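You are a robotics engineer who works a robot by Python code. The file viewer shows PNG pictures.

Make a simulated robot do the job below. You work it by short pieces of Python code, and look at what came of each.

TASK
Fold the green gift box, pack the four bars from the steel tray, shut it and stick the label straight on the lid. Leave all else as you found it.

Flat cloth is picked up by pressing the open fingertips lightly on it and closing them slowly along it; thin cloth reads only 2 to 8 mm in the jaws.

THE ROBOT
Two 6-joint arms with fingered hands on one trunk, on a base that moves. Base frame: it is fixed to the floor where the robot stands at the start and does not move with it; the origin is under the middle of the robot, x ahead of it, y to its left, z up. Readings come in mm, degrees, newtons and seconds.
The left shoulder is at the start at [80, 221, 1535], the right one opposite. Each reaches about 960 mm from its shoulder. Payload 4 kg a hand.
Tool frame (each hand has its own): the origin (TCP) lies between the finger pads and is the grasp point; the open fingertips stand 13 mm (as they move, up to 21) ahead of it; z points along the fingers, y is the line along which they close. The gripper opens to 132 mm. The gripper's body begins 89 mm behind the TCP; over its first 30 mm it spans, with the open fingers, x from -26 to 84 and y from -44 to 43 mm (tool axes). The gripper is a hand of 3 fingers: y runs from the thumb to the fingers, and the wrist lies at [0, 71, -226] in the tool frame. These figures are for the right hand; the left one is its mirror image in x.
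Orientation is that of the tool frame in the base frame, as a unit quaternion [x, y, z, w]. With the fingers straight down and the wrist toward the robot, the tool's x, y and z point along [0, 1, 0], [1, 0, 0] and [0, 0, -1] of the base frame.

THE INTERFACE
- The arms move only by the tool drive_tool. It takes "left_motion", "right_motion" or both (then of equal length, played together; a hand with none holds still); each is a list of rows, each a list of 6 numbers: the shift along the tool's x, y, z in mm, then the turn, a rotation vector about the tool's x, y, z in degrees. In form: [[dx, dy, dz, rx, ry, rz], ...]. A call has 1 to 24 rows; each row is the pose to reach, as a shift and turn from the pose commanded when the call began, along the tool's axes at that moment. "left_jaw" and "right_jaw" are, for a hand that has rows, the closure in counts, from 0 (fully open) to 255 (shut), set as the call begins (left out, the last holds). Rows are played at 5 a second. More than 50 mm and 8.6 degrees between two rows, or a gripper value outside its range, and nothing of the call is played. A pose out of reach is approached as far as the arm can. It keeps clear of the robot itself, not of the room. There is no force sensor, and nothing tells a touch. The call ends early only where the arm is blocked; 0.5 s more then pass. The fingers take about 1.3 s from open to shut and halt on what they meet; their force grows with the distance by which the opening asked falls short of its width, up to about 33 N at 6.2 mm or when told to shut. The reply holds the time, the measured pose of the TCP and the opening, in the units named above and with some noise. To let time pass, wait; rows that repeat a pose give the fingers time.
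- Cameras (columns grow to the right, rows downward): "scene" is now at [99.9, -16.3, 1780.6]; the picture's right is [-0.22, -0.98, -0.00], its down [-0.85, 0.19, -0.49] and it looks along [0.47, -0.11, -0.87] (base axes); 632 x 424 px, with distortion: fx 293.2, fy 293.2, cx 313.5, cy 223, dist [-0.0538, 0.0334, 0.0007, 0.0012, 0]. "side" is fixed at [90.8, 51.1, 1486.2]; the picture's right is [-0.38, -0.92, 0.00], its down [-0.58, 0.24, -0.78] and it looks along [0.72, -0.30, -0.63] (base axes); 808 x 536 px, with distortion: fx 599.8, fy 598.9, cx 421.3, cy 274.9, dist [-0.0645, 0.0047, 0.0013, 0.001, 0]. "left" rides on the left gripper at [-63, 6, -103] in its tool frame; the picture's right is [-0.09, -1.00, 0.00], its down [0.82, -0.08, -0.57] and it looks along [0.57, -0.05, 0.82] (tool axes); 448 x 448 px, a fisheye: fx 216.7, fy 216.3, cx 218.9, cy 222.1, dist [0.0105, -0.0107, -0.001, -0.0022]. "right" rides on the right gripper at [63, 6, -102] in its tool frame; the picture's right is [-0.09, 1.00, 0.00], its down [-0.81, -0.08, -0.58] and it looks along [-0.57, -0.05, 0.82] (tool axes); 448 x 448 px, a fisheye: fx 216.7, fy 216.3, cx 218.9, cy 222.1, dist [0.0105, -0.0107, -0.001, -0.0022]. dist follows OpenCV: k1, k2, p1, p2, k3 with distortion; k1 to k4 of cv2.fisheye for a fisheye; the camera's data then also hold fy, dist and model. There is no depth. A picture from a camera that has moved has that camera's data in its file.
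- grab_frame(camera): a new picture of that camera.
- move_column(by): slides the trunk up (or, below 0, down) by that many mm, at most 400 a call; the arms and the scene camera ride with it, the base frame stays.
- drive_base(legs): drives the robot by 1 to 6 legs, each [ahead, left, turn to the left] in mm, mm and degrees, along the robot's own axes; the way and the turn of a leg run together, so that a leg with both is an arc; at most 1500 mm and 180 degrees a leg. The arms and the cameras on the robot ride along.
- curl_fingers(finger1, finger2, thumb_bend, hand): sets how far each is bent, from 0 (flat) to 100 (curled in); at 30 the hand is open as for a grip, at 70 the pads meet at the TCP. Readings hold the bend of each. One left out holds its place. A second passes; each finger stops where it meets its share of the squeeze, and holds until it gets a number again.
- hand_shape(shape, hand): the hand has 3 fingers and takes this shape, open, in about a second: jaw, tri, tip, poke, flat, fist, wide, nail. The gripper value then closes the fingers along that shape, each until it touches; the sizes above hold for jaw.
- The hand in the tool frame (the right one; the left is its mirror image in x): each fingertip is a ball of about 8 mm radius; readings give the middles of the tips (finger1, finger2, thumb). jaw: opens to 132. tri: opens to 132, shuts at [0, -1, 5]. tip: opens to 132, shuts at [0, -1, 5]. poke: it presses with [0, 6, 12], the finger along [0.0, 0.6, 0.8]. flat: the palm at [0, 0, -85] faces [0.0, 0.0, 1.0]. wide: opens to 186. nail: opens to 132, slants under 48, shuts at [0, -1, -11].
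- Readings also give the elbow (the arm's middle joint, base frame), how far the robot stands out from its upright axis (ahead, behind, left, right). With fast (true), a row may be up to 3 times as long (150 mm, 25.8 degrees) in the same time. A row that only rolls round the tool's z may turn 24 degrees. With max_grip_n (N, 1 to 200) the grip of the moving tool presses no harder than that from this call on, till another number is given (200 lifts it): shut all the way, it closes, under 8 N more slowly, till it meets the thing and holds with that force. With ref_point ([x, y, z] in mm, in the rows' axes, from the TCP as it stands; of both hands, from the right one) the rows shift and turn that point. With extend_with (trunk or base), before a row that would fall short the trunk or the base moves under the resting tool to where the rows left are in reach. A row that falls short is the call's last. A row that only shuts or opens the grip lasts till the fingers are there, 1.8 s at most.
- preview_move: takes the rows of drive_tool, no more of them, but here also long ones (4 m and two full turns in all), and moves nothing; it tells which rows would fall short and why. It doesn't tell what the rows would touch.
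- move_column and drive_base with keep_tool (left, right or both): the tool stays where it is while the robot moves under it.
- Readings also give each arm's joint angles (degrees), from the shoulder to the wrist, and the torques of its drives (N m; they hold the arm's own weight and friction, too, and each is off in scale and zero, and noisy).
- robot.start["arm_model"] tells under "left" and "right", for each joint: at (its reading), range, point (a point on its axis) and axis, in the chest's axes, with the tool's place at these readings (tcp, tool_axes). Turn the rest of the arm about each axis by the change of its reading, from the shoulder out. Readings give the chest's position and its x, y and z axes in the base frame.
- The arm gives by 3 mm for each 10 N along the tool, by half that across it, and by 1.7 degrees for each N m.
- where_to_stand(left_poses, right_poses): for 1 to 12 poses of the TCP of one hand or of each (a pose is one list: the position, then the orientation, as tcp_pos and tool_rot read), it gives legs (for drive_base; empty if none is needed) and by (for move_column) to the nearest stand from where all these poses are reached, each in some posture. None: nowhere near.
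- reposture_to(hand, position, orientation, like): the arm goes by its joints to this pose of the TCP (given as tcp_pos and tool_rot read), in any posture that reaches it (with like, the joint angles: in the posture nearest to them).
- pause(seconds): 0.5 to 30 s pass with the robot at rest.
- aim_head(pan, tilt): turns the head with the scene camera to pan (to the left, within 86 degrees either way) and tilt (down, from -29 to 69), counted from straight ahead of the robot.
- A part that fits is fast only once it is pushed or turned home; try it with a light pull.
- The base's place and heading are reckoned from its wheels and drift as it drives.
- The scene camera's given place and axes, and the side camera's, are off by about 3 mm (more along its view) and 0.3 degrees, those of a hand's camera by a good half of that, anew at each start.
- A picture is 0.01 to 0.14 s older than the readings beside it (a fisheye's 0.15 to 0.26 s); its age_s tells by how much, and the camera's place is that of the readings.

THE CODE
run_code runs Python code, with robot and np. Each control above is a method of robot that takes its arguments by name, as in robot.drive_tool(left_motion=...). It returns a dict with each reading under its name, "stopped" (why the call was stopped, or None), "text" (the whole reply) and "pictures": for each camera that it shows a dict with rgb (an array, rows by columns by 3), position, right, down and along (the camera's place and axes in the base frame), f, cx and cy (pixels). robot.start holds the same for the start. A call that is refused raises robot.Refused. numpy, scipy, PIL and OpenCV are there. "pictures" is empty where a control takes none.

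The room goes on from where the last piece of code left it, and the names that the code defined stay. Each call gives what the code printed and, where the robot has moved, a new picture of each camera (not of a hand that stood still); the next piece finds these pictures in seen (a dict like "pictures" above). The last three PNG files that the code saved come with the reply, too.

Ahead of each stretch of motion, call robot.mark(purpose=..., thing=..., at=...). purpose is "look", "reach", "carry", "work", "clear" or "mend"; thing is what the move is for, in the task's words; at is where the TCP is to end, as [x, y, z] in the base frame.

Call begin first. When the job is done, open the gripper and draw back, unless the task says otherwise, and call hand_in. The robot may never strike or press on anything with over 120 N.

Request:
begin()

```text
The code runs in /workdir/runs/start0.
clock: 0.0
left_tcp_pos: [562.3, 73.0, 897.7]
left_tool_rot: [0.708, 0.706, 0.0, -0.001]
left_width: 131.9
left_shape: jaw
left_bend: [30.0, 30.0, 30.0]
left_fingertips: [[-12.0, 73.6, 5.8], [12.2, 73.7, 4.8], [0.2, -74.9, 4.1]]
left_joint angles: [-15.0, 35.6, 0.0, 39.2, 10.4, -113.3, 15.7]
left_joint torques: [1.4, 14.98, -0.55, 7.76, 0.39, -0.62, 0.22]
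left_elbow: [320.5, 156.4, 1253.6]
right_tcp_pos: [519.8, -440.9, 897.3]
right_tool_rot: [0.707, 0.707, 0.0, -0.001]
right_width: 131.9
right_shape: jaw
right_bend: [30.0, 30.0, 30.0]
right_fingertips: [[12.6, 74.4, 5.2], [-12.3, 74.0, 4.7], [0.2, -74.7, 3.9]]
right_joint angles: [23.4, 30.7, 0.0, 47.5, -16.3, -114.8, -25.3]
right_joint torques: [-0.84, 18.19, -0.69, 5.14, -0.15, -0.53, -0.09]
right_elbow: [284.5, -312.2, 1233.0]
trunk travel left (down, up): [-788.0, 52.0]
robot x, y, heading: [-1.6, -1.0, -0.2]
stands out: [695.0, 290.0, 307.0, 493.0]
chest position: [4.8, -1.7, 1536.9]
chest axes: [[1.0, 0.0, -0.0032], [0.0, 1.0, 0.001], [0.0032, -0.001, 1.0]]
head pan, tilt: [-12.8, 60.7]
at 0 s; pictures: scene, right, left, side
```

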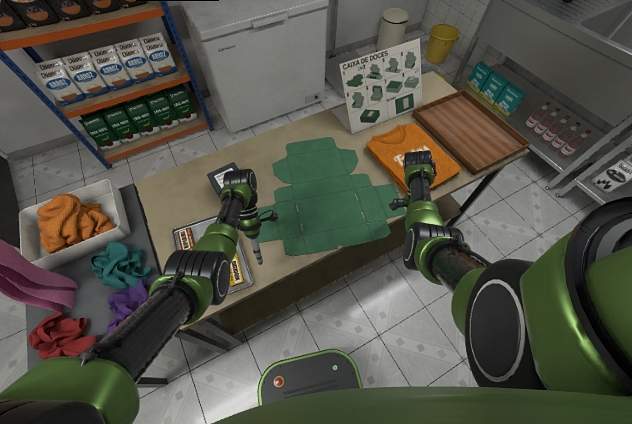

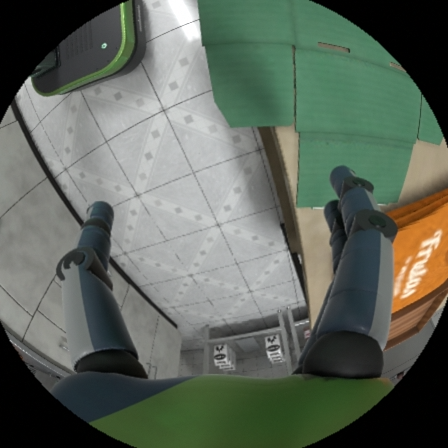

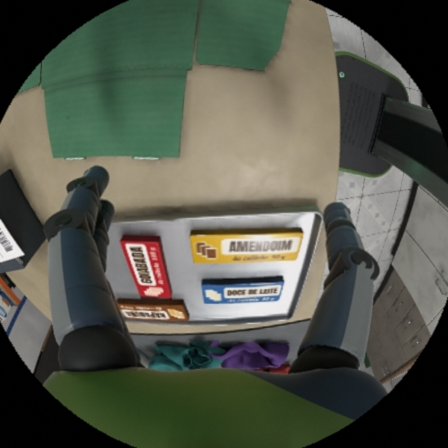

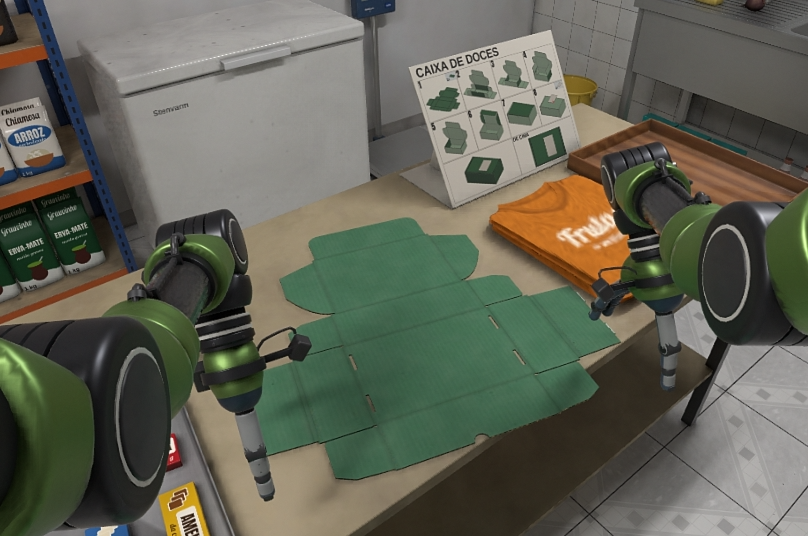

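```python
import cv2, json
from PIL import Image
print(robot.start.keys())
P=robot.start['pictures']
for k,v in P.items():
    print(k,{a:b for a,b in v.items() if a!='rgb'})
print(robot.start['arm_model'])
def crop(img,x0,y0,x1,y1,s,name):
    im=Image.fromarray(img[y0:y1,x0:x1]).resize(((x1-x0)*s,(y1-y0)*s),Image.BICUBIC); im.save(name)
crop(P['side']['rgb'],400,20,600,215,6,'a.png')
crop(P['side']['rgb'],240,200,640,500,3,'b.png')
crop(P['scene']['rgb'],150,100,480,320,4,'c.png')
```

```text
dict_keys(['stopped', 'text', 'clock', 'left_tcp_pos', 'left_tool_rot', 'left_width', 'left_shape', 'left_bend', 'left_fingertips', 'left_joint angles', 'left_joint torques', 'left_elbow', 'right_tcp_pos', 'right_tool_rot', 'right_width', 'right_shape', 'right_bend', 'right_fingertips', 'right_joint angles', 'right_joint torques', 'right_elbow', 'trunk travel left (down, up)', 'robot x, y, heading', 'stands out', 'chest position', 'chest axes', 'head pan, tilt', 'pictures', 'arm_model'])
scene {'position': array([  99.9,  -16.3, 1780.6]), 'right': array([-2.213e-01, -9.752e-01, -3.000e-04]), 'down': array([-0.852 ,  0.1935, -0.4865]), 'along': array([ 0.4745, -0.1074, -0.8737]), 'f': 293.2, 'cx': 313.5, 'cy': 223.0, 'fy': 293.2, 'dist': array([-0.0538,  0.0334,  0.0007,  0.0012,  0.    ]), 'model': 'radial', 'age_s': 0.044}
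right {'position': array([ 523.5, -376.9,  998.5]), 'right': array([ 0.9958, -0.0919, -0.0018]), 'down': array([-0.0742, -0.8151,  0.5745]), 'along': array([-0.0542, -0.5719, -0.8185]), 'f': 216.7, 'cx': 218.9, 'cy': 222.1, 'fy': 216.3, 'dist': array([ 0.0105, -0.0107, -0.001 , -0.0022]), 'model': 'fisheye', 'age_s': 0.173}
left {'position': array([ 568.8,   10.5, 1001.3]), 'right': array([-0.9957, -0.0925,  0.0018]), 'down': array([-0.0747,  0.8144,  0.5755]), 'along': array([-0.0547,  0.5729, -0.8178]), 'f': 216.7, 'cx': 218.9, 'cy': 222.1, 'fy': 216.3, 'dist': array([ 0.0105, -0.0107, -0.001 , -0.0022]), 'model': 'fisheye', 'age_s': 0.173}
side {'position': array([  90.8,   51.1, 1486.2]), 'right': array([-0.3804, -0.9248,  0.    ]), 'down': array([-0.5804,  0.2387, -0.7786]), 'along': array([ 0.72  , -0.2961, -0.6276]), 'f': 599.8, 'cx': 421.3, 'cy': 274.9, 'fy': 598.9, 'dist': array([-0.0645,  0.0047,  0.0013,  0.001 ,  0.    ]), 'model': 'radial', 'age_s': 0.123}
{'left': {'at': [-14.99, 35.56, 0.0, 39.16, 10.38, -113.29, 15.73], 'range': [[-107.0, 107.0], [-66.0, 124.0], [0.0, 0.0], [2.0, 147.0], [-164.0, 164.0], [-115.0, 115.0], [-172.0, 172.0]], 'point': [[74.8, 222.5, 103.8], [75.1, 222.4, 0.2], [138.6, 205.4, -91.1], [316.5, 157.7, -282.0], [409.0, 132.9, -347.1], [625.9, 74.8, -407.7], [581.2, 74.8, -461.5]], 'axis': [[-0.0032, 0.001, 1.0], [-0.2586, -0.966, 0.0001], [0.0, 0.0, 0.0], [-0.2586, -0.966, 0.0001], [-0.9327, 0.2497, 0.2604], [-0.209, -0.9623, 0.1741], [0.6388, 0.0004, 0.7694]], 'slides': [False, False, False, False, False, False, False], 'tcp': [556.4, 74.7, -633.7], 'tool_axes': [[0.0005, 1.0, -0.001], [1.0, -0.0005, 0.0052], [0.0052, -0.001, -1.0]]}, 'right': {'at': [23.38, 30.74, 0.0, 47.5, -16.28, -114.82, -25.34], 'range': [[-107.0, 107.0], [-66.0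, 124.0], [0.0, 0.0], [2.0, 147.0], [-164.0, 164.0], [-115.0, 115.0], [-172.0, 172.0]], 'point': [[74.8, -219.2, 104.2], [75.1, -219.3, 0.6], [128.2, -242.2, -95.9], [281.9, -308.6, -301.6], [373.4, -348.1, -360.7], [582.5, -438.5, -407.4], [537.8, -438.6, -461.2]], 'axis': [[0.0032, -0.001, -1.0], [-0.3968, -0.9179, -0.0003], [0.0, 0.0, 0.0], [-0.3968, -0.9179, -0.0003], [0.8993, -0.3887, -0.2006], [-0.3293, -0.9035, 0.2743], [-0.6387, -0.0007, -0.7694]], 'slides': [False, False, False, False, False, False, False], 'tcp': [513.0, -438.7, -633.3], 'tool_axes': [[0.0001, 1.0, -0.001], [1.0, -0.0001, 0.0053], [0.0053, -0.001, -1.0]]}}
at 0 s; pictures: a.png, b.png, c.png
```

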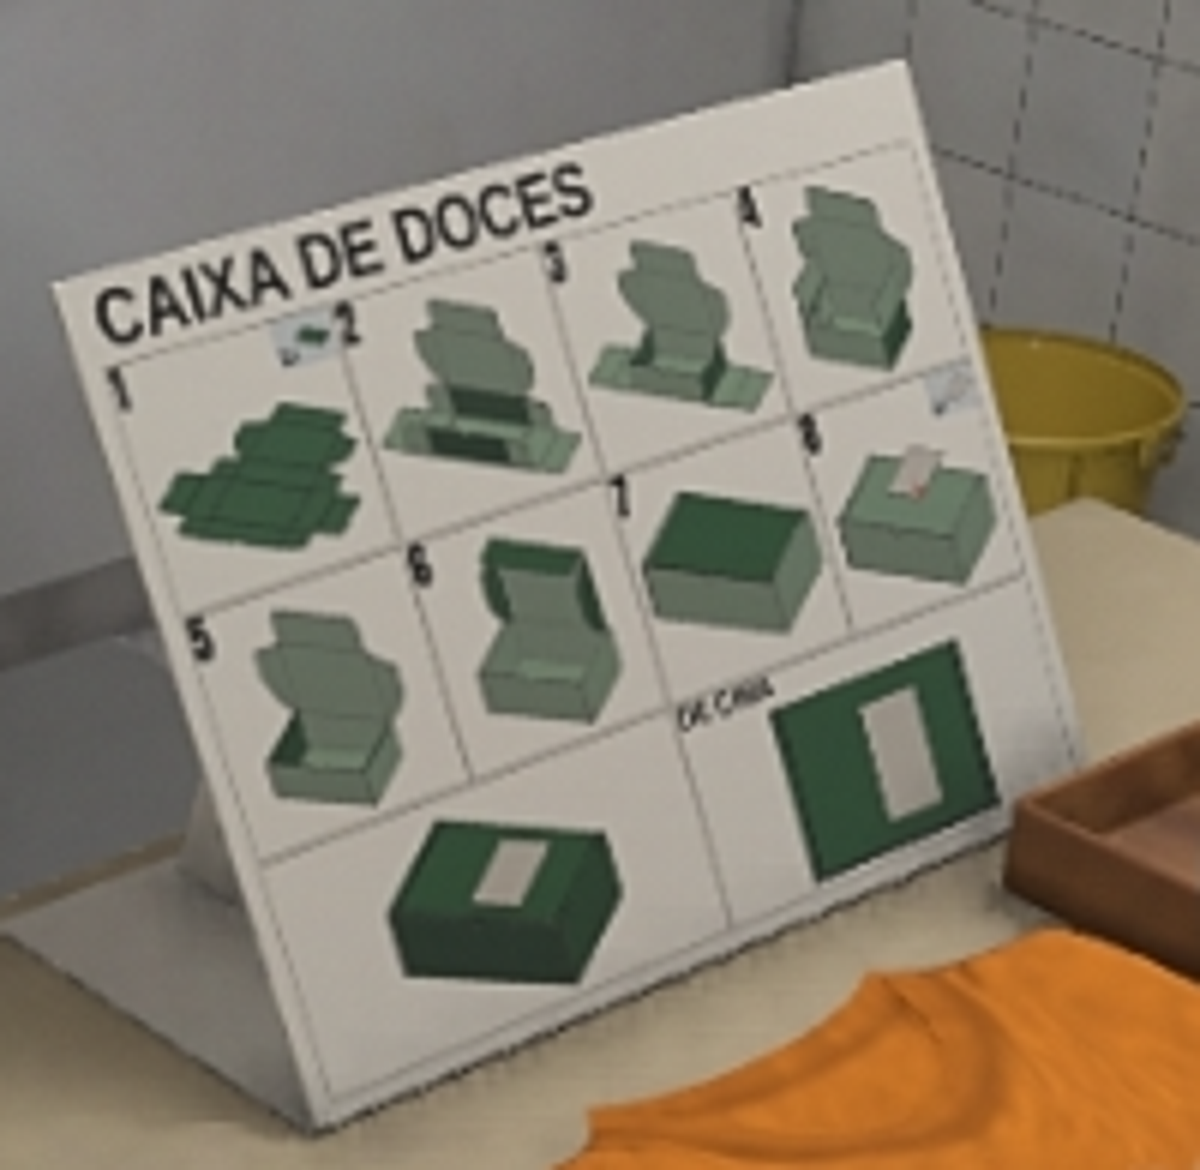

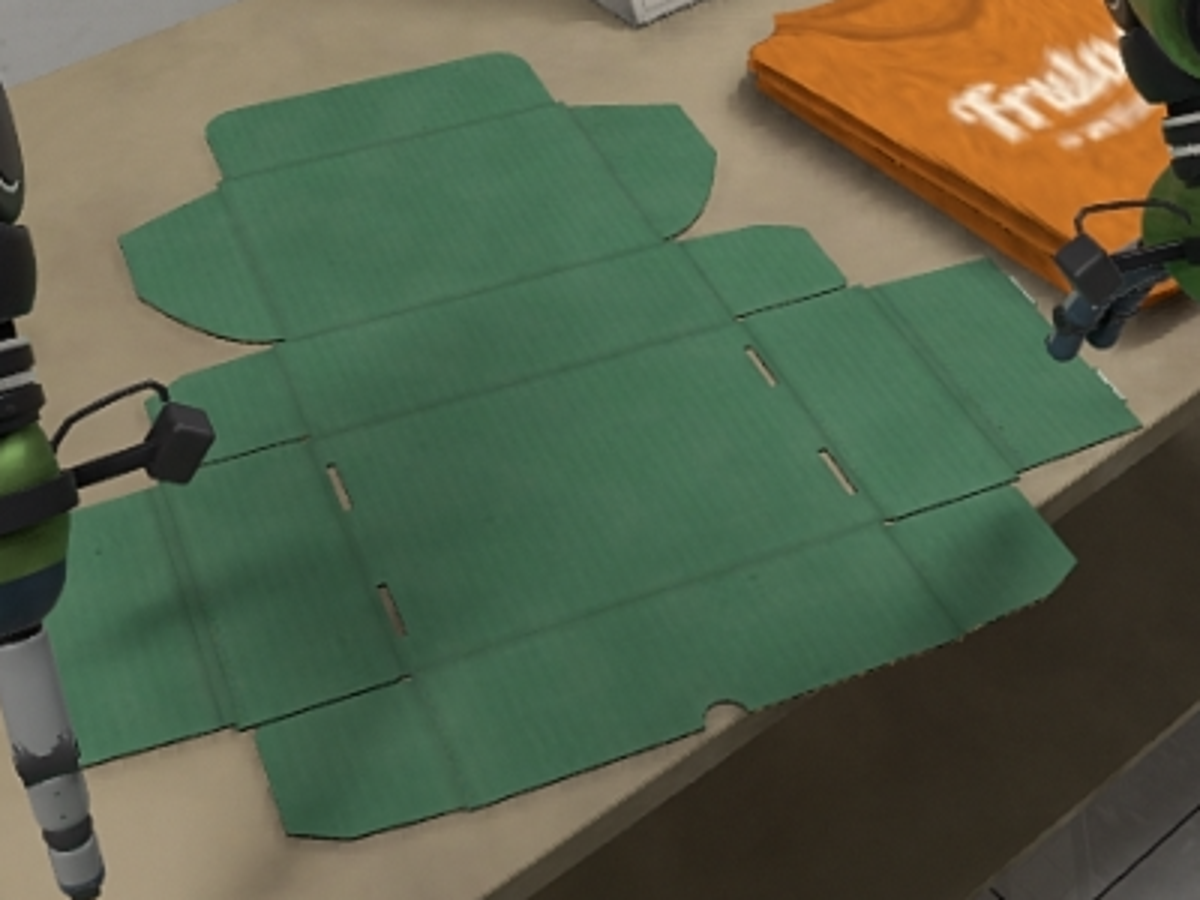

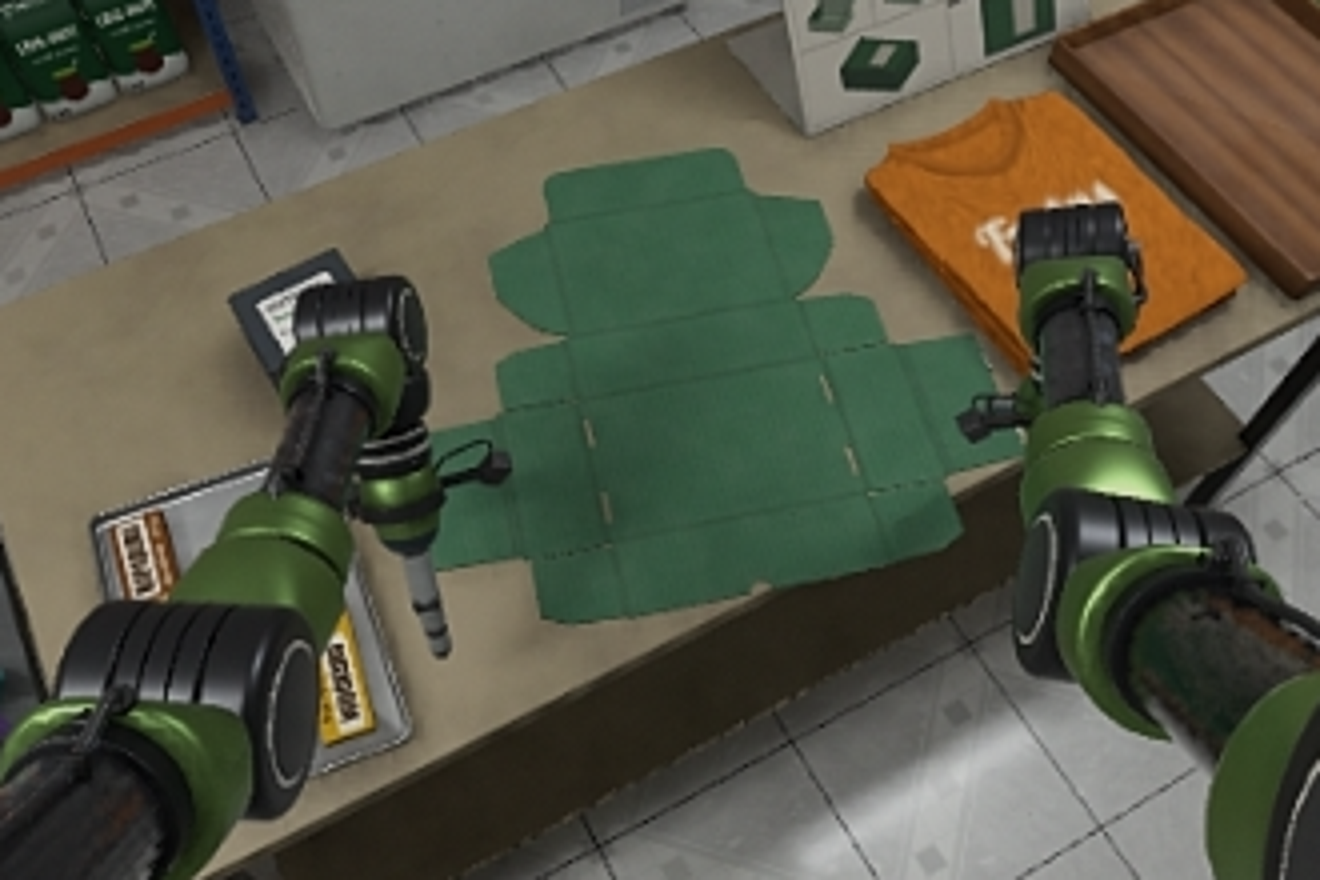

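```python
from scipy.spatial.transform import Rotation as Rot
from scipy.optimize import least_squares
np.set_printoptions(precision=1,suppress=True,linewidth=160)
def Kof(c): return np.array([[c['f'],0,c['cx']],[0,c['fy'],c['cy']],[0,0,1.]])
def Rof(c):
    R=np.array([c['right'],c['down'],c['along']],float)
    u,s,vt=np.linalg.svd(R); return u@vt
def proj(c,X):
    X=np.atleast_2d(np.array(X,float)); Y=(X-c['position'])@Rof(c).T
    if c['model']=='fisheye':
        r=np.hypot(Y[:,0],Y[:,1])+1e-12; th=np.arctan2(r,Y[:,2]); k=c['dist']
        td=th*(1+k[0]*th**2+k[1]*th**4+k[2]*th**6+k[3]*th**8)
        return np.c_[c['f']*td*Y[:,0]/r+c['cx'],c['fy']*td*Y[:,1]/r+c['cy']]
    x=Y[:,0]/Y[:,2]; y=Y[:,1]/Y[:,2]; k1,k2,p1,p2,k3=c['dist']; r2=x*x+y*y
    g=1+k1*r2+k2*r2**2+k3*r2**3
    return np.c_[c['f']*(x*g+2*p1*x*y+p2*(r2+2*x*x))+c['cx'],c['fy']*(y*g+p1*(r2+2*y*y)+2*p2*x*y)+c['cy']]
def ray(c,uv):
    uv=np.array(uv,float)
    if c['model']=='fisheye':
        x=(uv[0]-c['cx'])/c['f']; y=(uv[1]-c['cy'])/c['fy']; td=np.hypot(x,y)+1e-12; k=c['dist']; th=td
        for i in range(30): th=td/(1+k[0]*th**2+k[1]*th**4+k[2]*th**6+k[3]*th**8)
        d=np.array([np.sin(th)*x/td,np.sin(th)*y/td,np.cos(th)])
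    else:
        p=cv2.undistortPointsIter(uv.reshape(1,1,2),Kof(c),np.array(c['dist']),None,None,(3,50,1e-9))[0,0]
        d=np.array([p[0],p[1],1.]); d/=np.linalg.norm(d)
    return Rof(c).T@d
def onz(c,uv,z):
    d=ray(c,uv); return c['position']+d*(z-c['position'][2])/d[2]
def tri(obs):
    A=np.zeros((3,3)); b=np.zeros(3)
    for c,uv in obs:
        d=ray(c,uv); M=np.eye(3)-np.outer(d,d); A+=M; b+=M@c['position']
    X=np.linalg.solve(A,b)
    return X,[float(np.round(np.linalg.norm(proj(c,X)[0]-np.array(uv)),2)) for c,uv in obs]
def grab(cam,n=1):
    fs=[robot.grab_frame(camera=cam)['pictures'][cam] for i in range(n)]
    c=dict(fs[-1]); c['rgb']=np.clip(np.mean([f['rgb'].astype(float) for f in fs],0)+.5,0,255).astype(np.uint8)
    c['position']=np.mean([f['position'] for f in fs],0)
    for k in('right','down','along'): c[k]=np.mean([f[k] for f in fs],0)
    return c
S0={k:grab(k,8) for k in ['scene','side','left','right']}
for k in S0: print(k,S0[k]['position'],S0[k]['along']*100)
crop(S0['side']['rgb'],410,50,580,160,8,'a.png')
crop(S0['left']['rgb'],0,0,448,448,3,'b.png')
crop(S0['right']['rgb'],180,0,448,260,5,'c.png')
```

```text
scene [  99.9  -16.3 1780.6] [ 47.4 -10.7 -87.4]
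side [  90.8   51.1 1486.2] [ 72.  -29.6 -62.8]
left [ 568.8   10.5 1001.3] [ -5.5  57.3 -81.8]
right [ 523.5 -376.9  998.5] [ -5.4 -57.2 -81.9]
at 0 s; pictures: a.png, b.png, c.png
```

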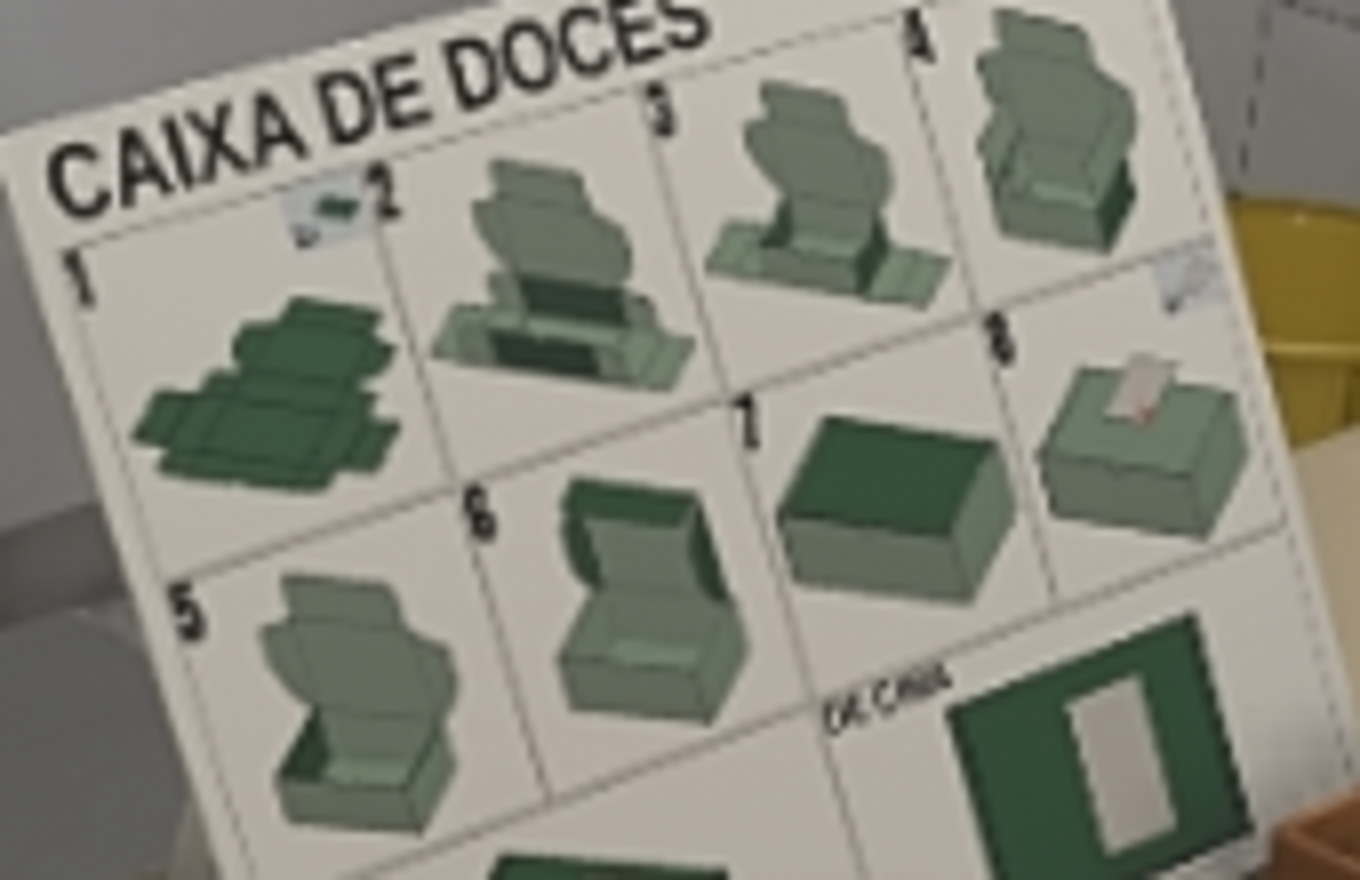

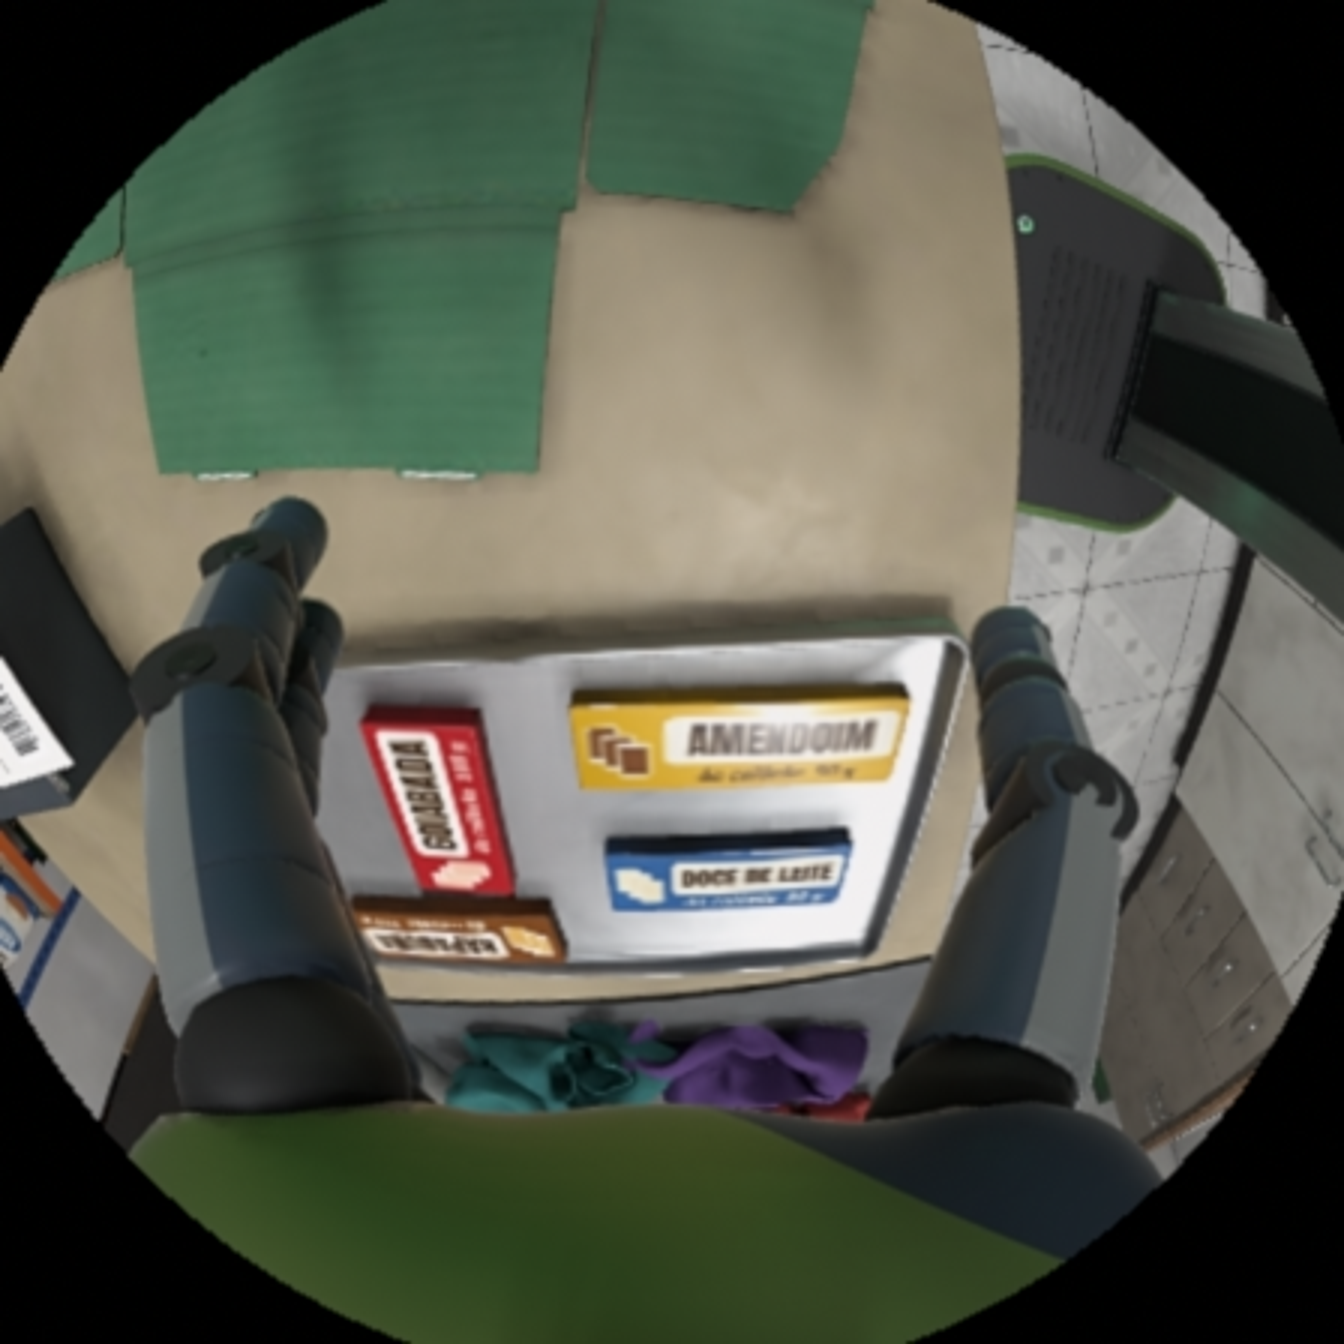

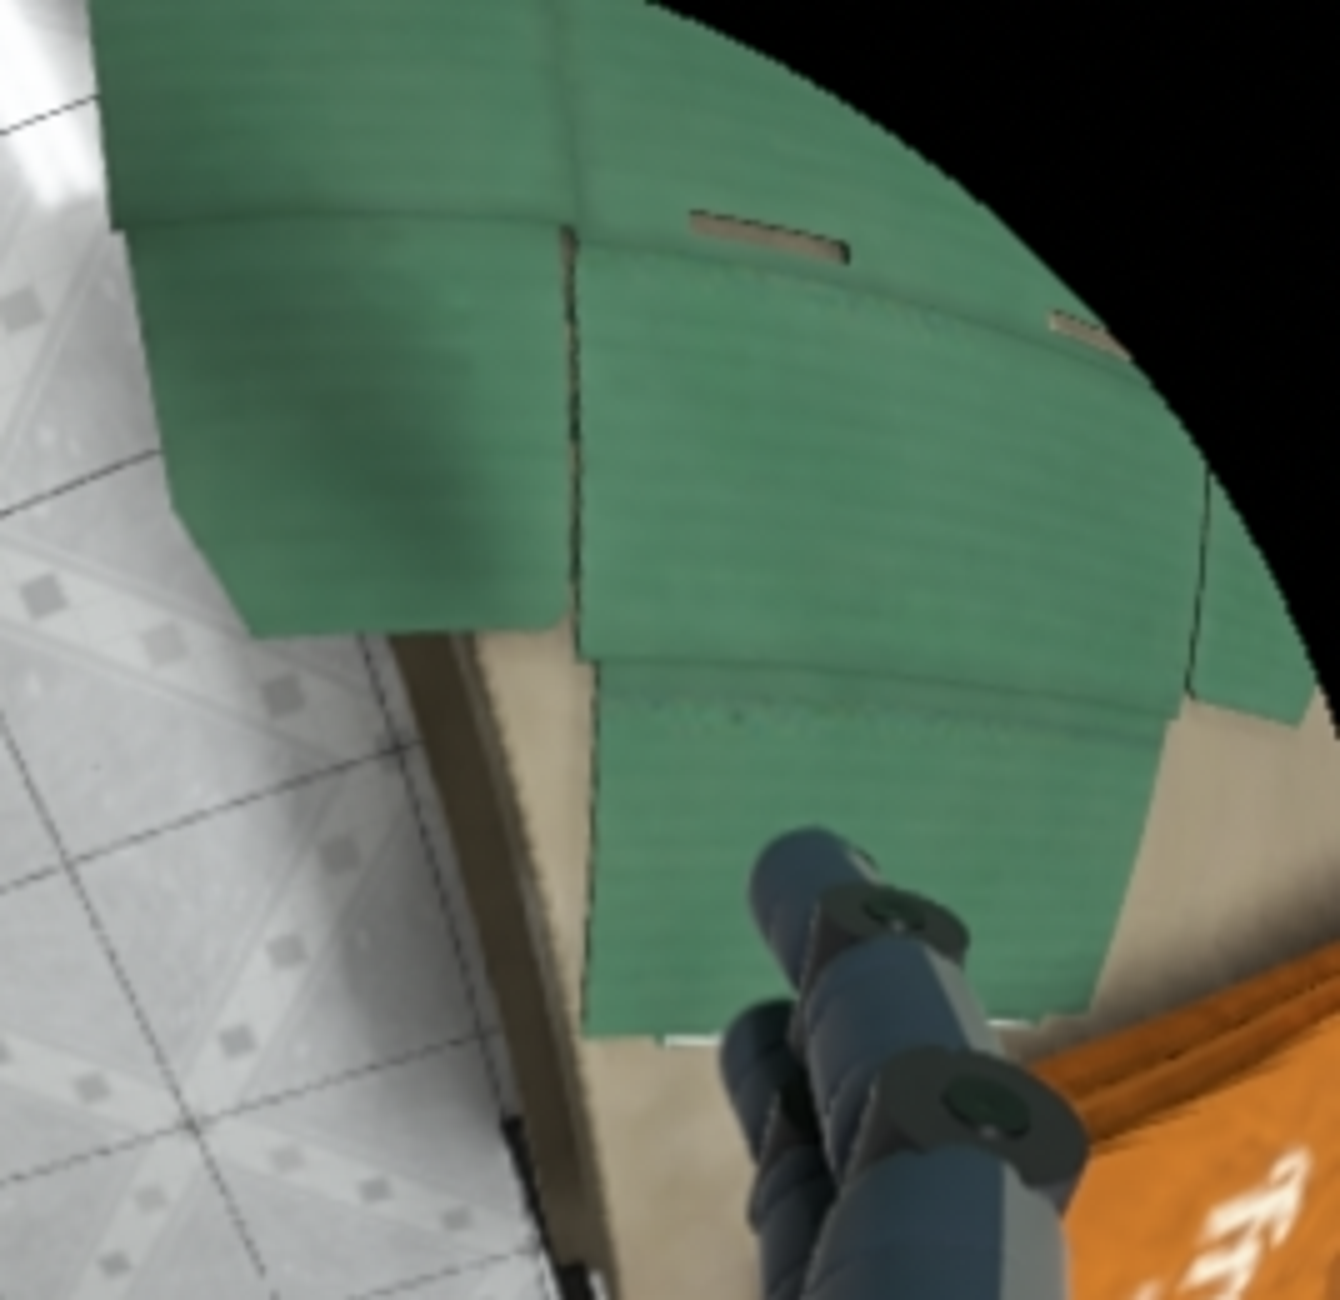

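```python
def px(x0,y0,s): return lambda X,Y:(x0+(X+.5)/s-.5,y0+(Y+.5)/s-.5)
sd=px(240,200,3); rt=px(180,0,5); lf=px(0,0,3); sc=px(150,100,4)
for o in [[('side',sd(1077,560)),('right',rt(252,637)),('scene',sc(962,528))],
 [('side',sd(1048,595)),('right',rt(172,508))],
 [('side',sd(1142,427)),('right',rt(583,1037))],
 [('side',sd(988,258)),('right',rt(1090,1012)),('scene',sc(974,334))],
 [('side',sd(887,523)),('right',rt(568,228)),('scene',sc(868,494))],
 [('side',sd(287,834)),('left',lf(795,212)),('scene',sc(541,618))],
 [('side',sd(350,838)),('left',lf(835,158))],
 [('side',sd(238,729)),('left',lf(576,210))],
 [('side',sd(119,240)),('scene',sc(488,258))],
 [('side',sd(680,104)),('scene',sc(820,200))]]:
    print(tri([(S0[k],uv) for k,uv in o]))
```

```text
(array([ 529.4, -410.6,  805.8]), [1.1, 0.75, 0.57])
(array([ 517.7, -387.3,  803.8]), [0.31, 0.5])
(array([ 598.5, -504.7,  798. ]), [0.28, 0.39])
(array([ 734.1, -493.3,  816.3]), [0.5, 0.53, 0.15])
(array([ 587.4, -336.5,  804.2]), [1.5, 2.76, 0.84])
(array([530.5, -10.1, 803.3]), [1.14, 2.52, 0.96])
(array([521.3, -34. , 800.7]), [1.29, 1.66])
(array([593.3,  -5.7, 801.8]), [0.2, 0.28])
(array([939.6, -25.8, 819.3]), [0.87, 0.36])
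(array([ 943.1, -393.3,  816.4]), [0.41, 0.18])
at 0 s; pictures: none, as the robot has not moved
```

```python
def ortho(c,x0,x1,y0,y1,z,s,name=None,grid=50,gain=1.0):
    xs=np.arange(x1,x0,-1/s); ys=np.arange(y1,y0,-1/s)
    X,Y=np.meshgrid(xs,ys,indexing='ij')
    uv=proj(c,np.c_[X.ravel(),Y.ravel(),np.full(X.size,z)]).astype(np.float32)
    im=cv2.remap(c['rgb'],uv[:,0].reshape(X.shape),uv[:,1].reshape(X.shape),cv2.INTER_CUBIC)
    im=np.clip(im.astype(float)*gain,0,255).astype(np.uint8)
    if grid:
        ov=im.copy()
        for x in np.arange(np.ceil(x0/grid)*grid,x1,grid):
            r=int(round((x1-x)*s)); cv2.line(ov,(0,r),(im.shape[1],r),(255,255,255),1); cv2.putText(im,'%d'%x,(2,r-2),0,.45,(255,255,0),1); cv2.putText(ov,'%d'%x,(2,r-2),0,.45,(255,255,0),1)
        for y in np.arange(np.ceil(y0/grid)*grid,y1,grid):
            q=int(round((y1-y)*s)); cv2.line(ov,(q,0),(q,im.shape[0]),(255,255,255),1); cv2.putText(im,'%d'%y,(q+2,12),0,.45,(255,255,0),1); cv2.putText(ov,'%d'%y,(q+2,12),0,.45,(255,255,0),1)
        im=cv2.addWeighted(im,.75,ov,.25,0)
    if name: Image.fromarray(im).save(name)
    return im
ortho(S0['side'],480,1080,-560,120,803,2,'a.png',gain=1.4)
ortho(S0['scene'],350,1250,-800,450,803,1.1,'b.png',gain=1.4)
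ortho(S0['left'],400,900,-100,400,803,2,'c.png')
```

```text
at 0 s; pictures: a.png, b.png, c.png
```

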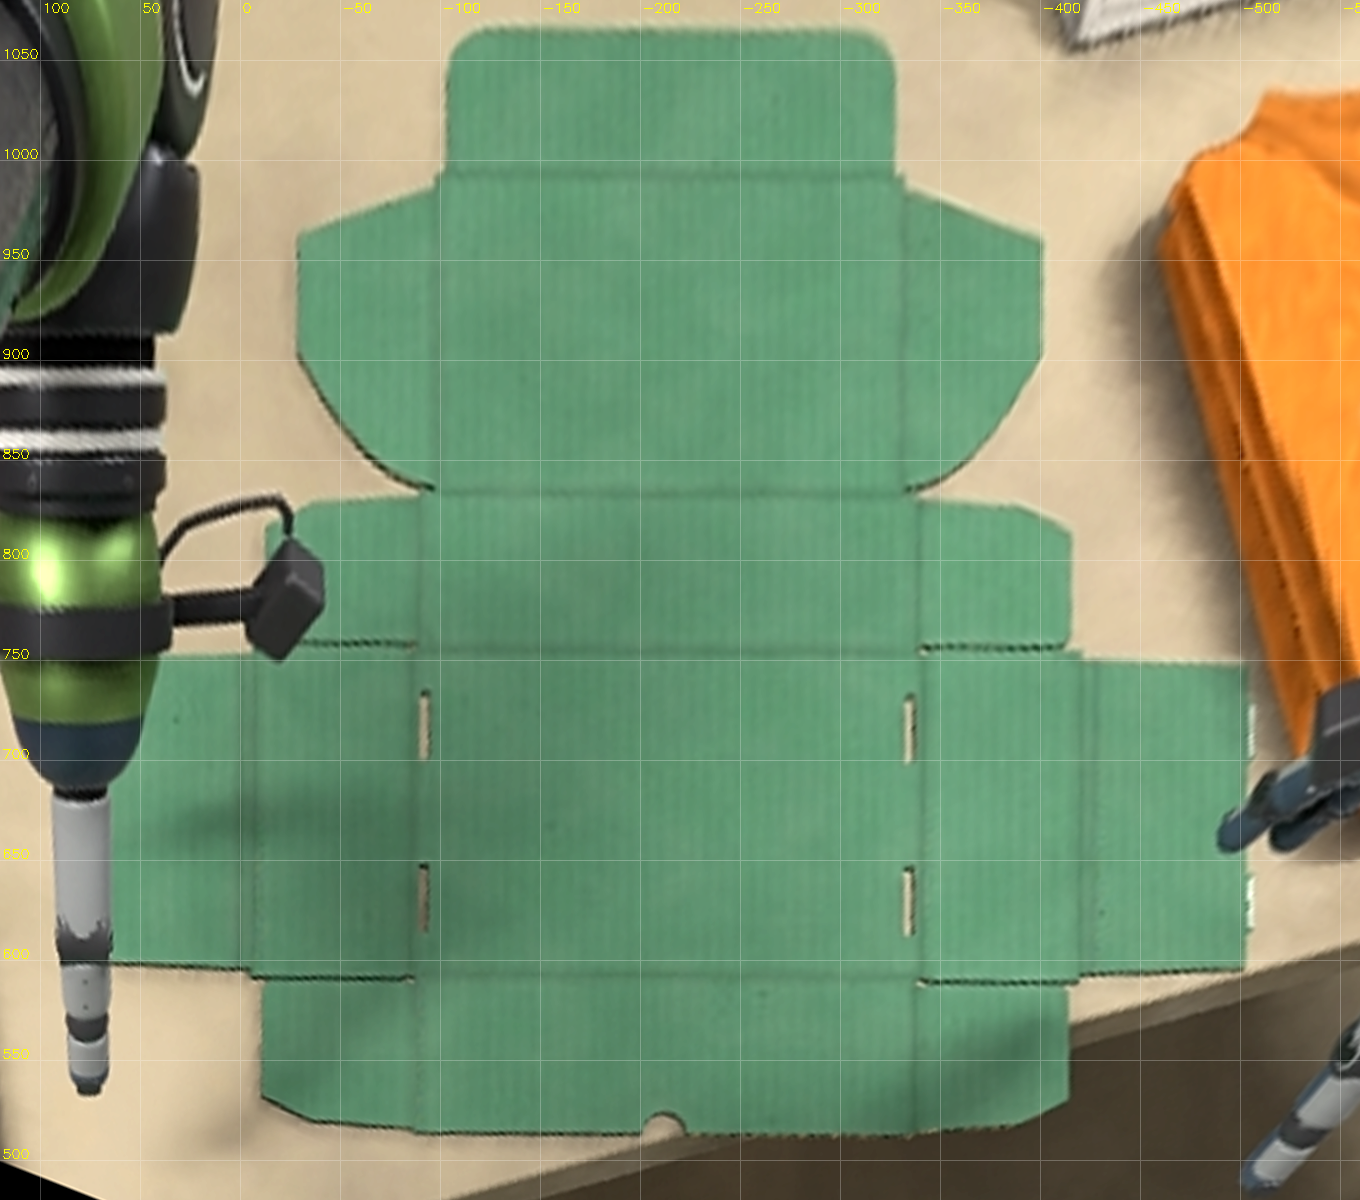

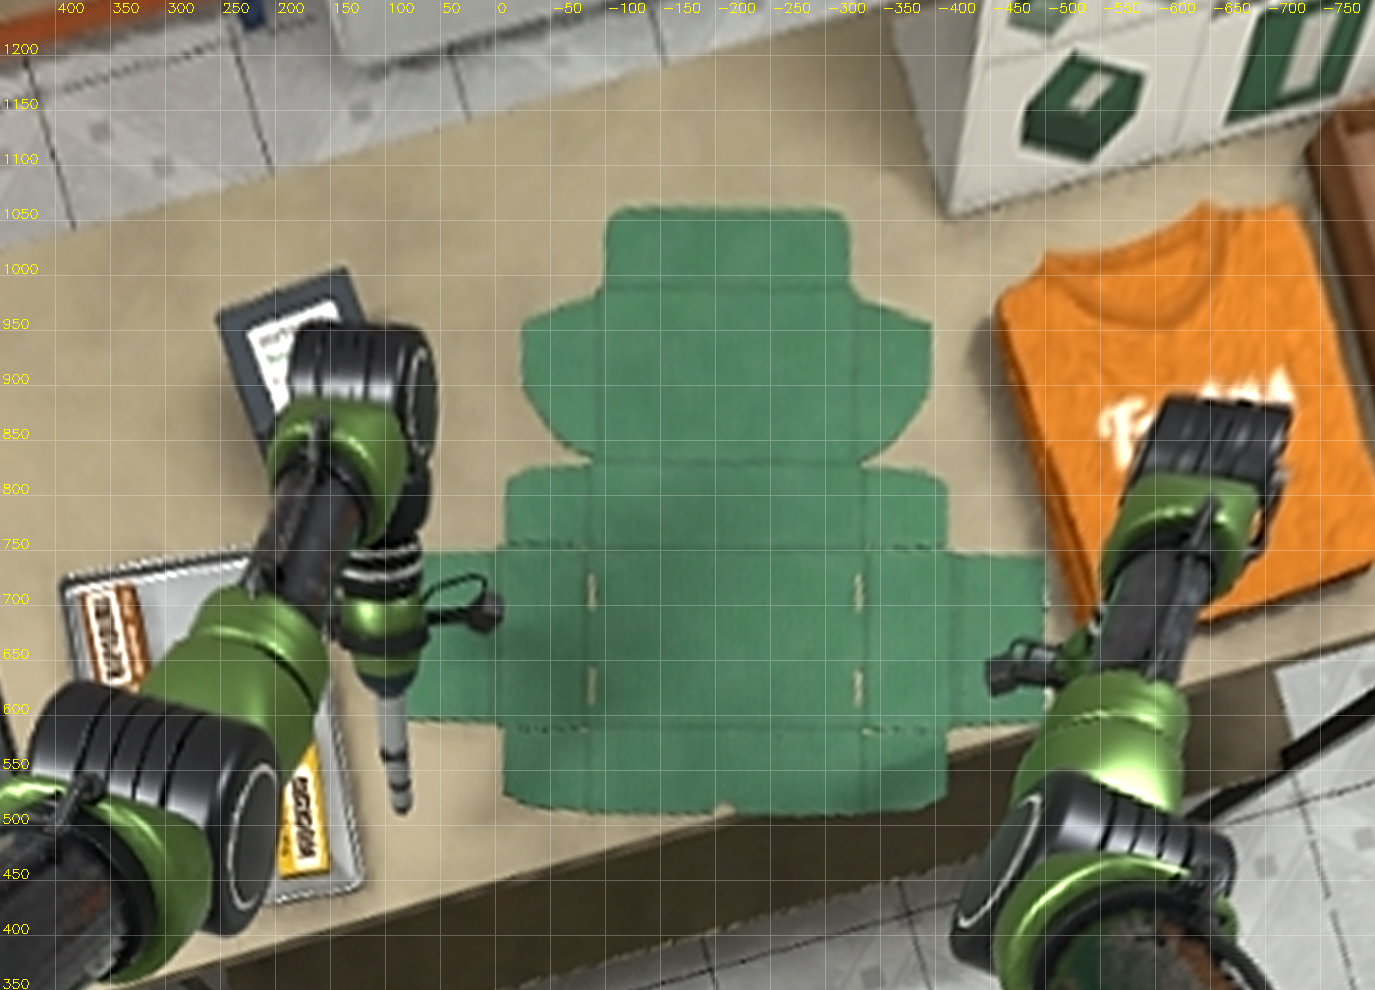

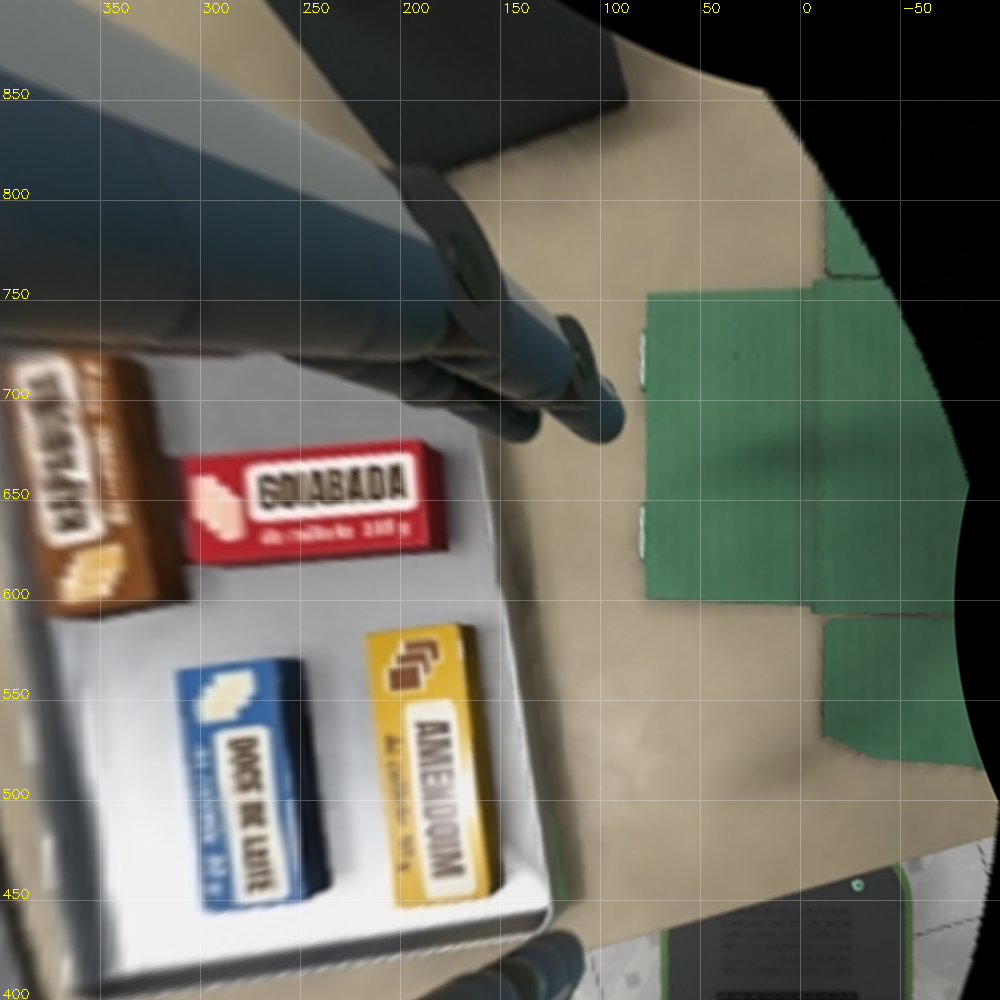

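```python
def toolT(rd,h): return np.array(rd[h+'_tcp_pos'],float),Rot.from_quat(rd[h+'_tool_rot']).as_matrix()
def planeview(c,o,a,b,ra,rb,s,name=None,grid=20,gain=1.0):
    # columns along a, rows along b
    A,B=np.meshgrid(np.arange(ra[0],ra[1],1/s),np.arange(rb[0],rb[1],1/s))
    X=np.array(o)+A.reshape(-1,1)*np.array(a)+B.reshape(-1,1)*np.array(b)
    uv=proj(c,X).astype(np.float32)
    im=cv2.remap(c['rgb'],uv[:,0].reshape(A.shape),uv[:,1].reshape(A.shape),cv2.INTER_CUBIC)
    im=np.clip(im.astype(float)*gain,0,255).astype(np.uint8)
    if grid:
        ov=im.copy()
        for x in np.arange(np.ceil(rb[0]/grid)*grid,rb[1],grid):
            r=int(round((x-rb[0])*s)); cv2.line(ov,(0,r),(im.shape[1],r),(255,255,255),1)
            for m in(im,ov): cv2.putText(m,'%d'%x,(2,r-2),0,.45,(255,255,0),1)
        for y in np.arange(np.ceil(ra[0]/grid)*grid,ra[1],grid):
            q=int(round((y-ra[0])*s)); cv2.line(ov,(q,0),(q,im.shape[0]),(255,255,255),1)
            for m in(im,ov): cv2.putText(m,'%d'%y,(q+2,12),0,.45,(255,255,0),1)
        im=cv2.addWeighted(im,.75,ov,.25,0)
    if name: Image.fromarray(im).save(name)
    return im
p,R=toolT(robot.start,'right')
planeview(S0['right'],p+R[:,0]*3,R[:,1],R[:,2],(-110,110),(-130,30),6,'a.png',gain=1.6)
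crop(S0['side']['rgb'],170,200,330,520,4,'b.png')
crop(S0['side']['rgb'],570,130,730,410,4,'c.png')
```

```text
at 0 s; pictures: a.png, b.png, c.png
```

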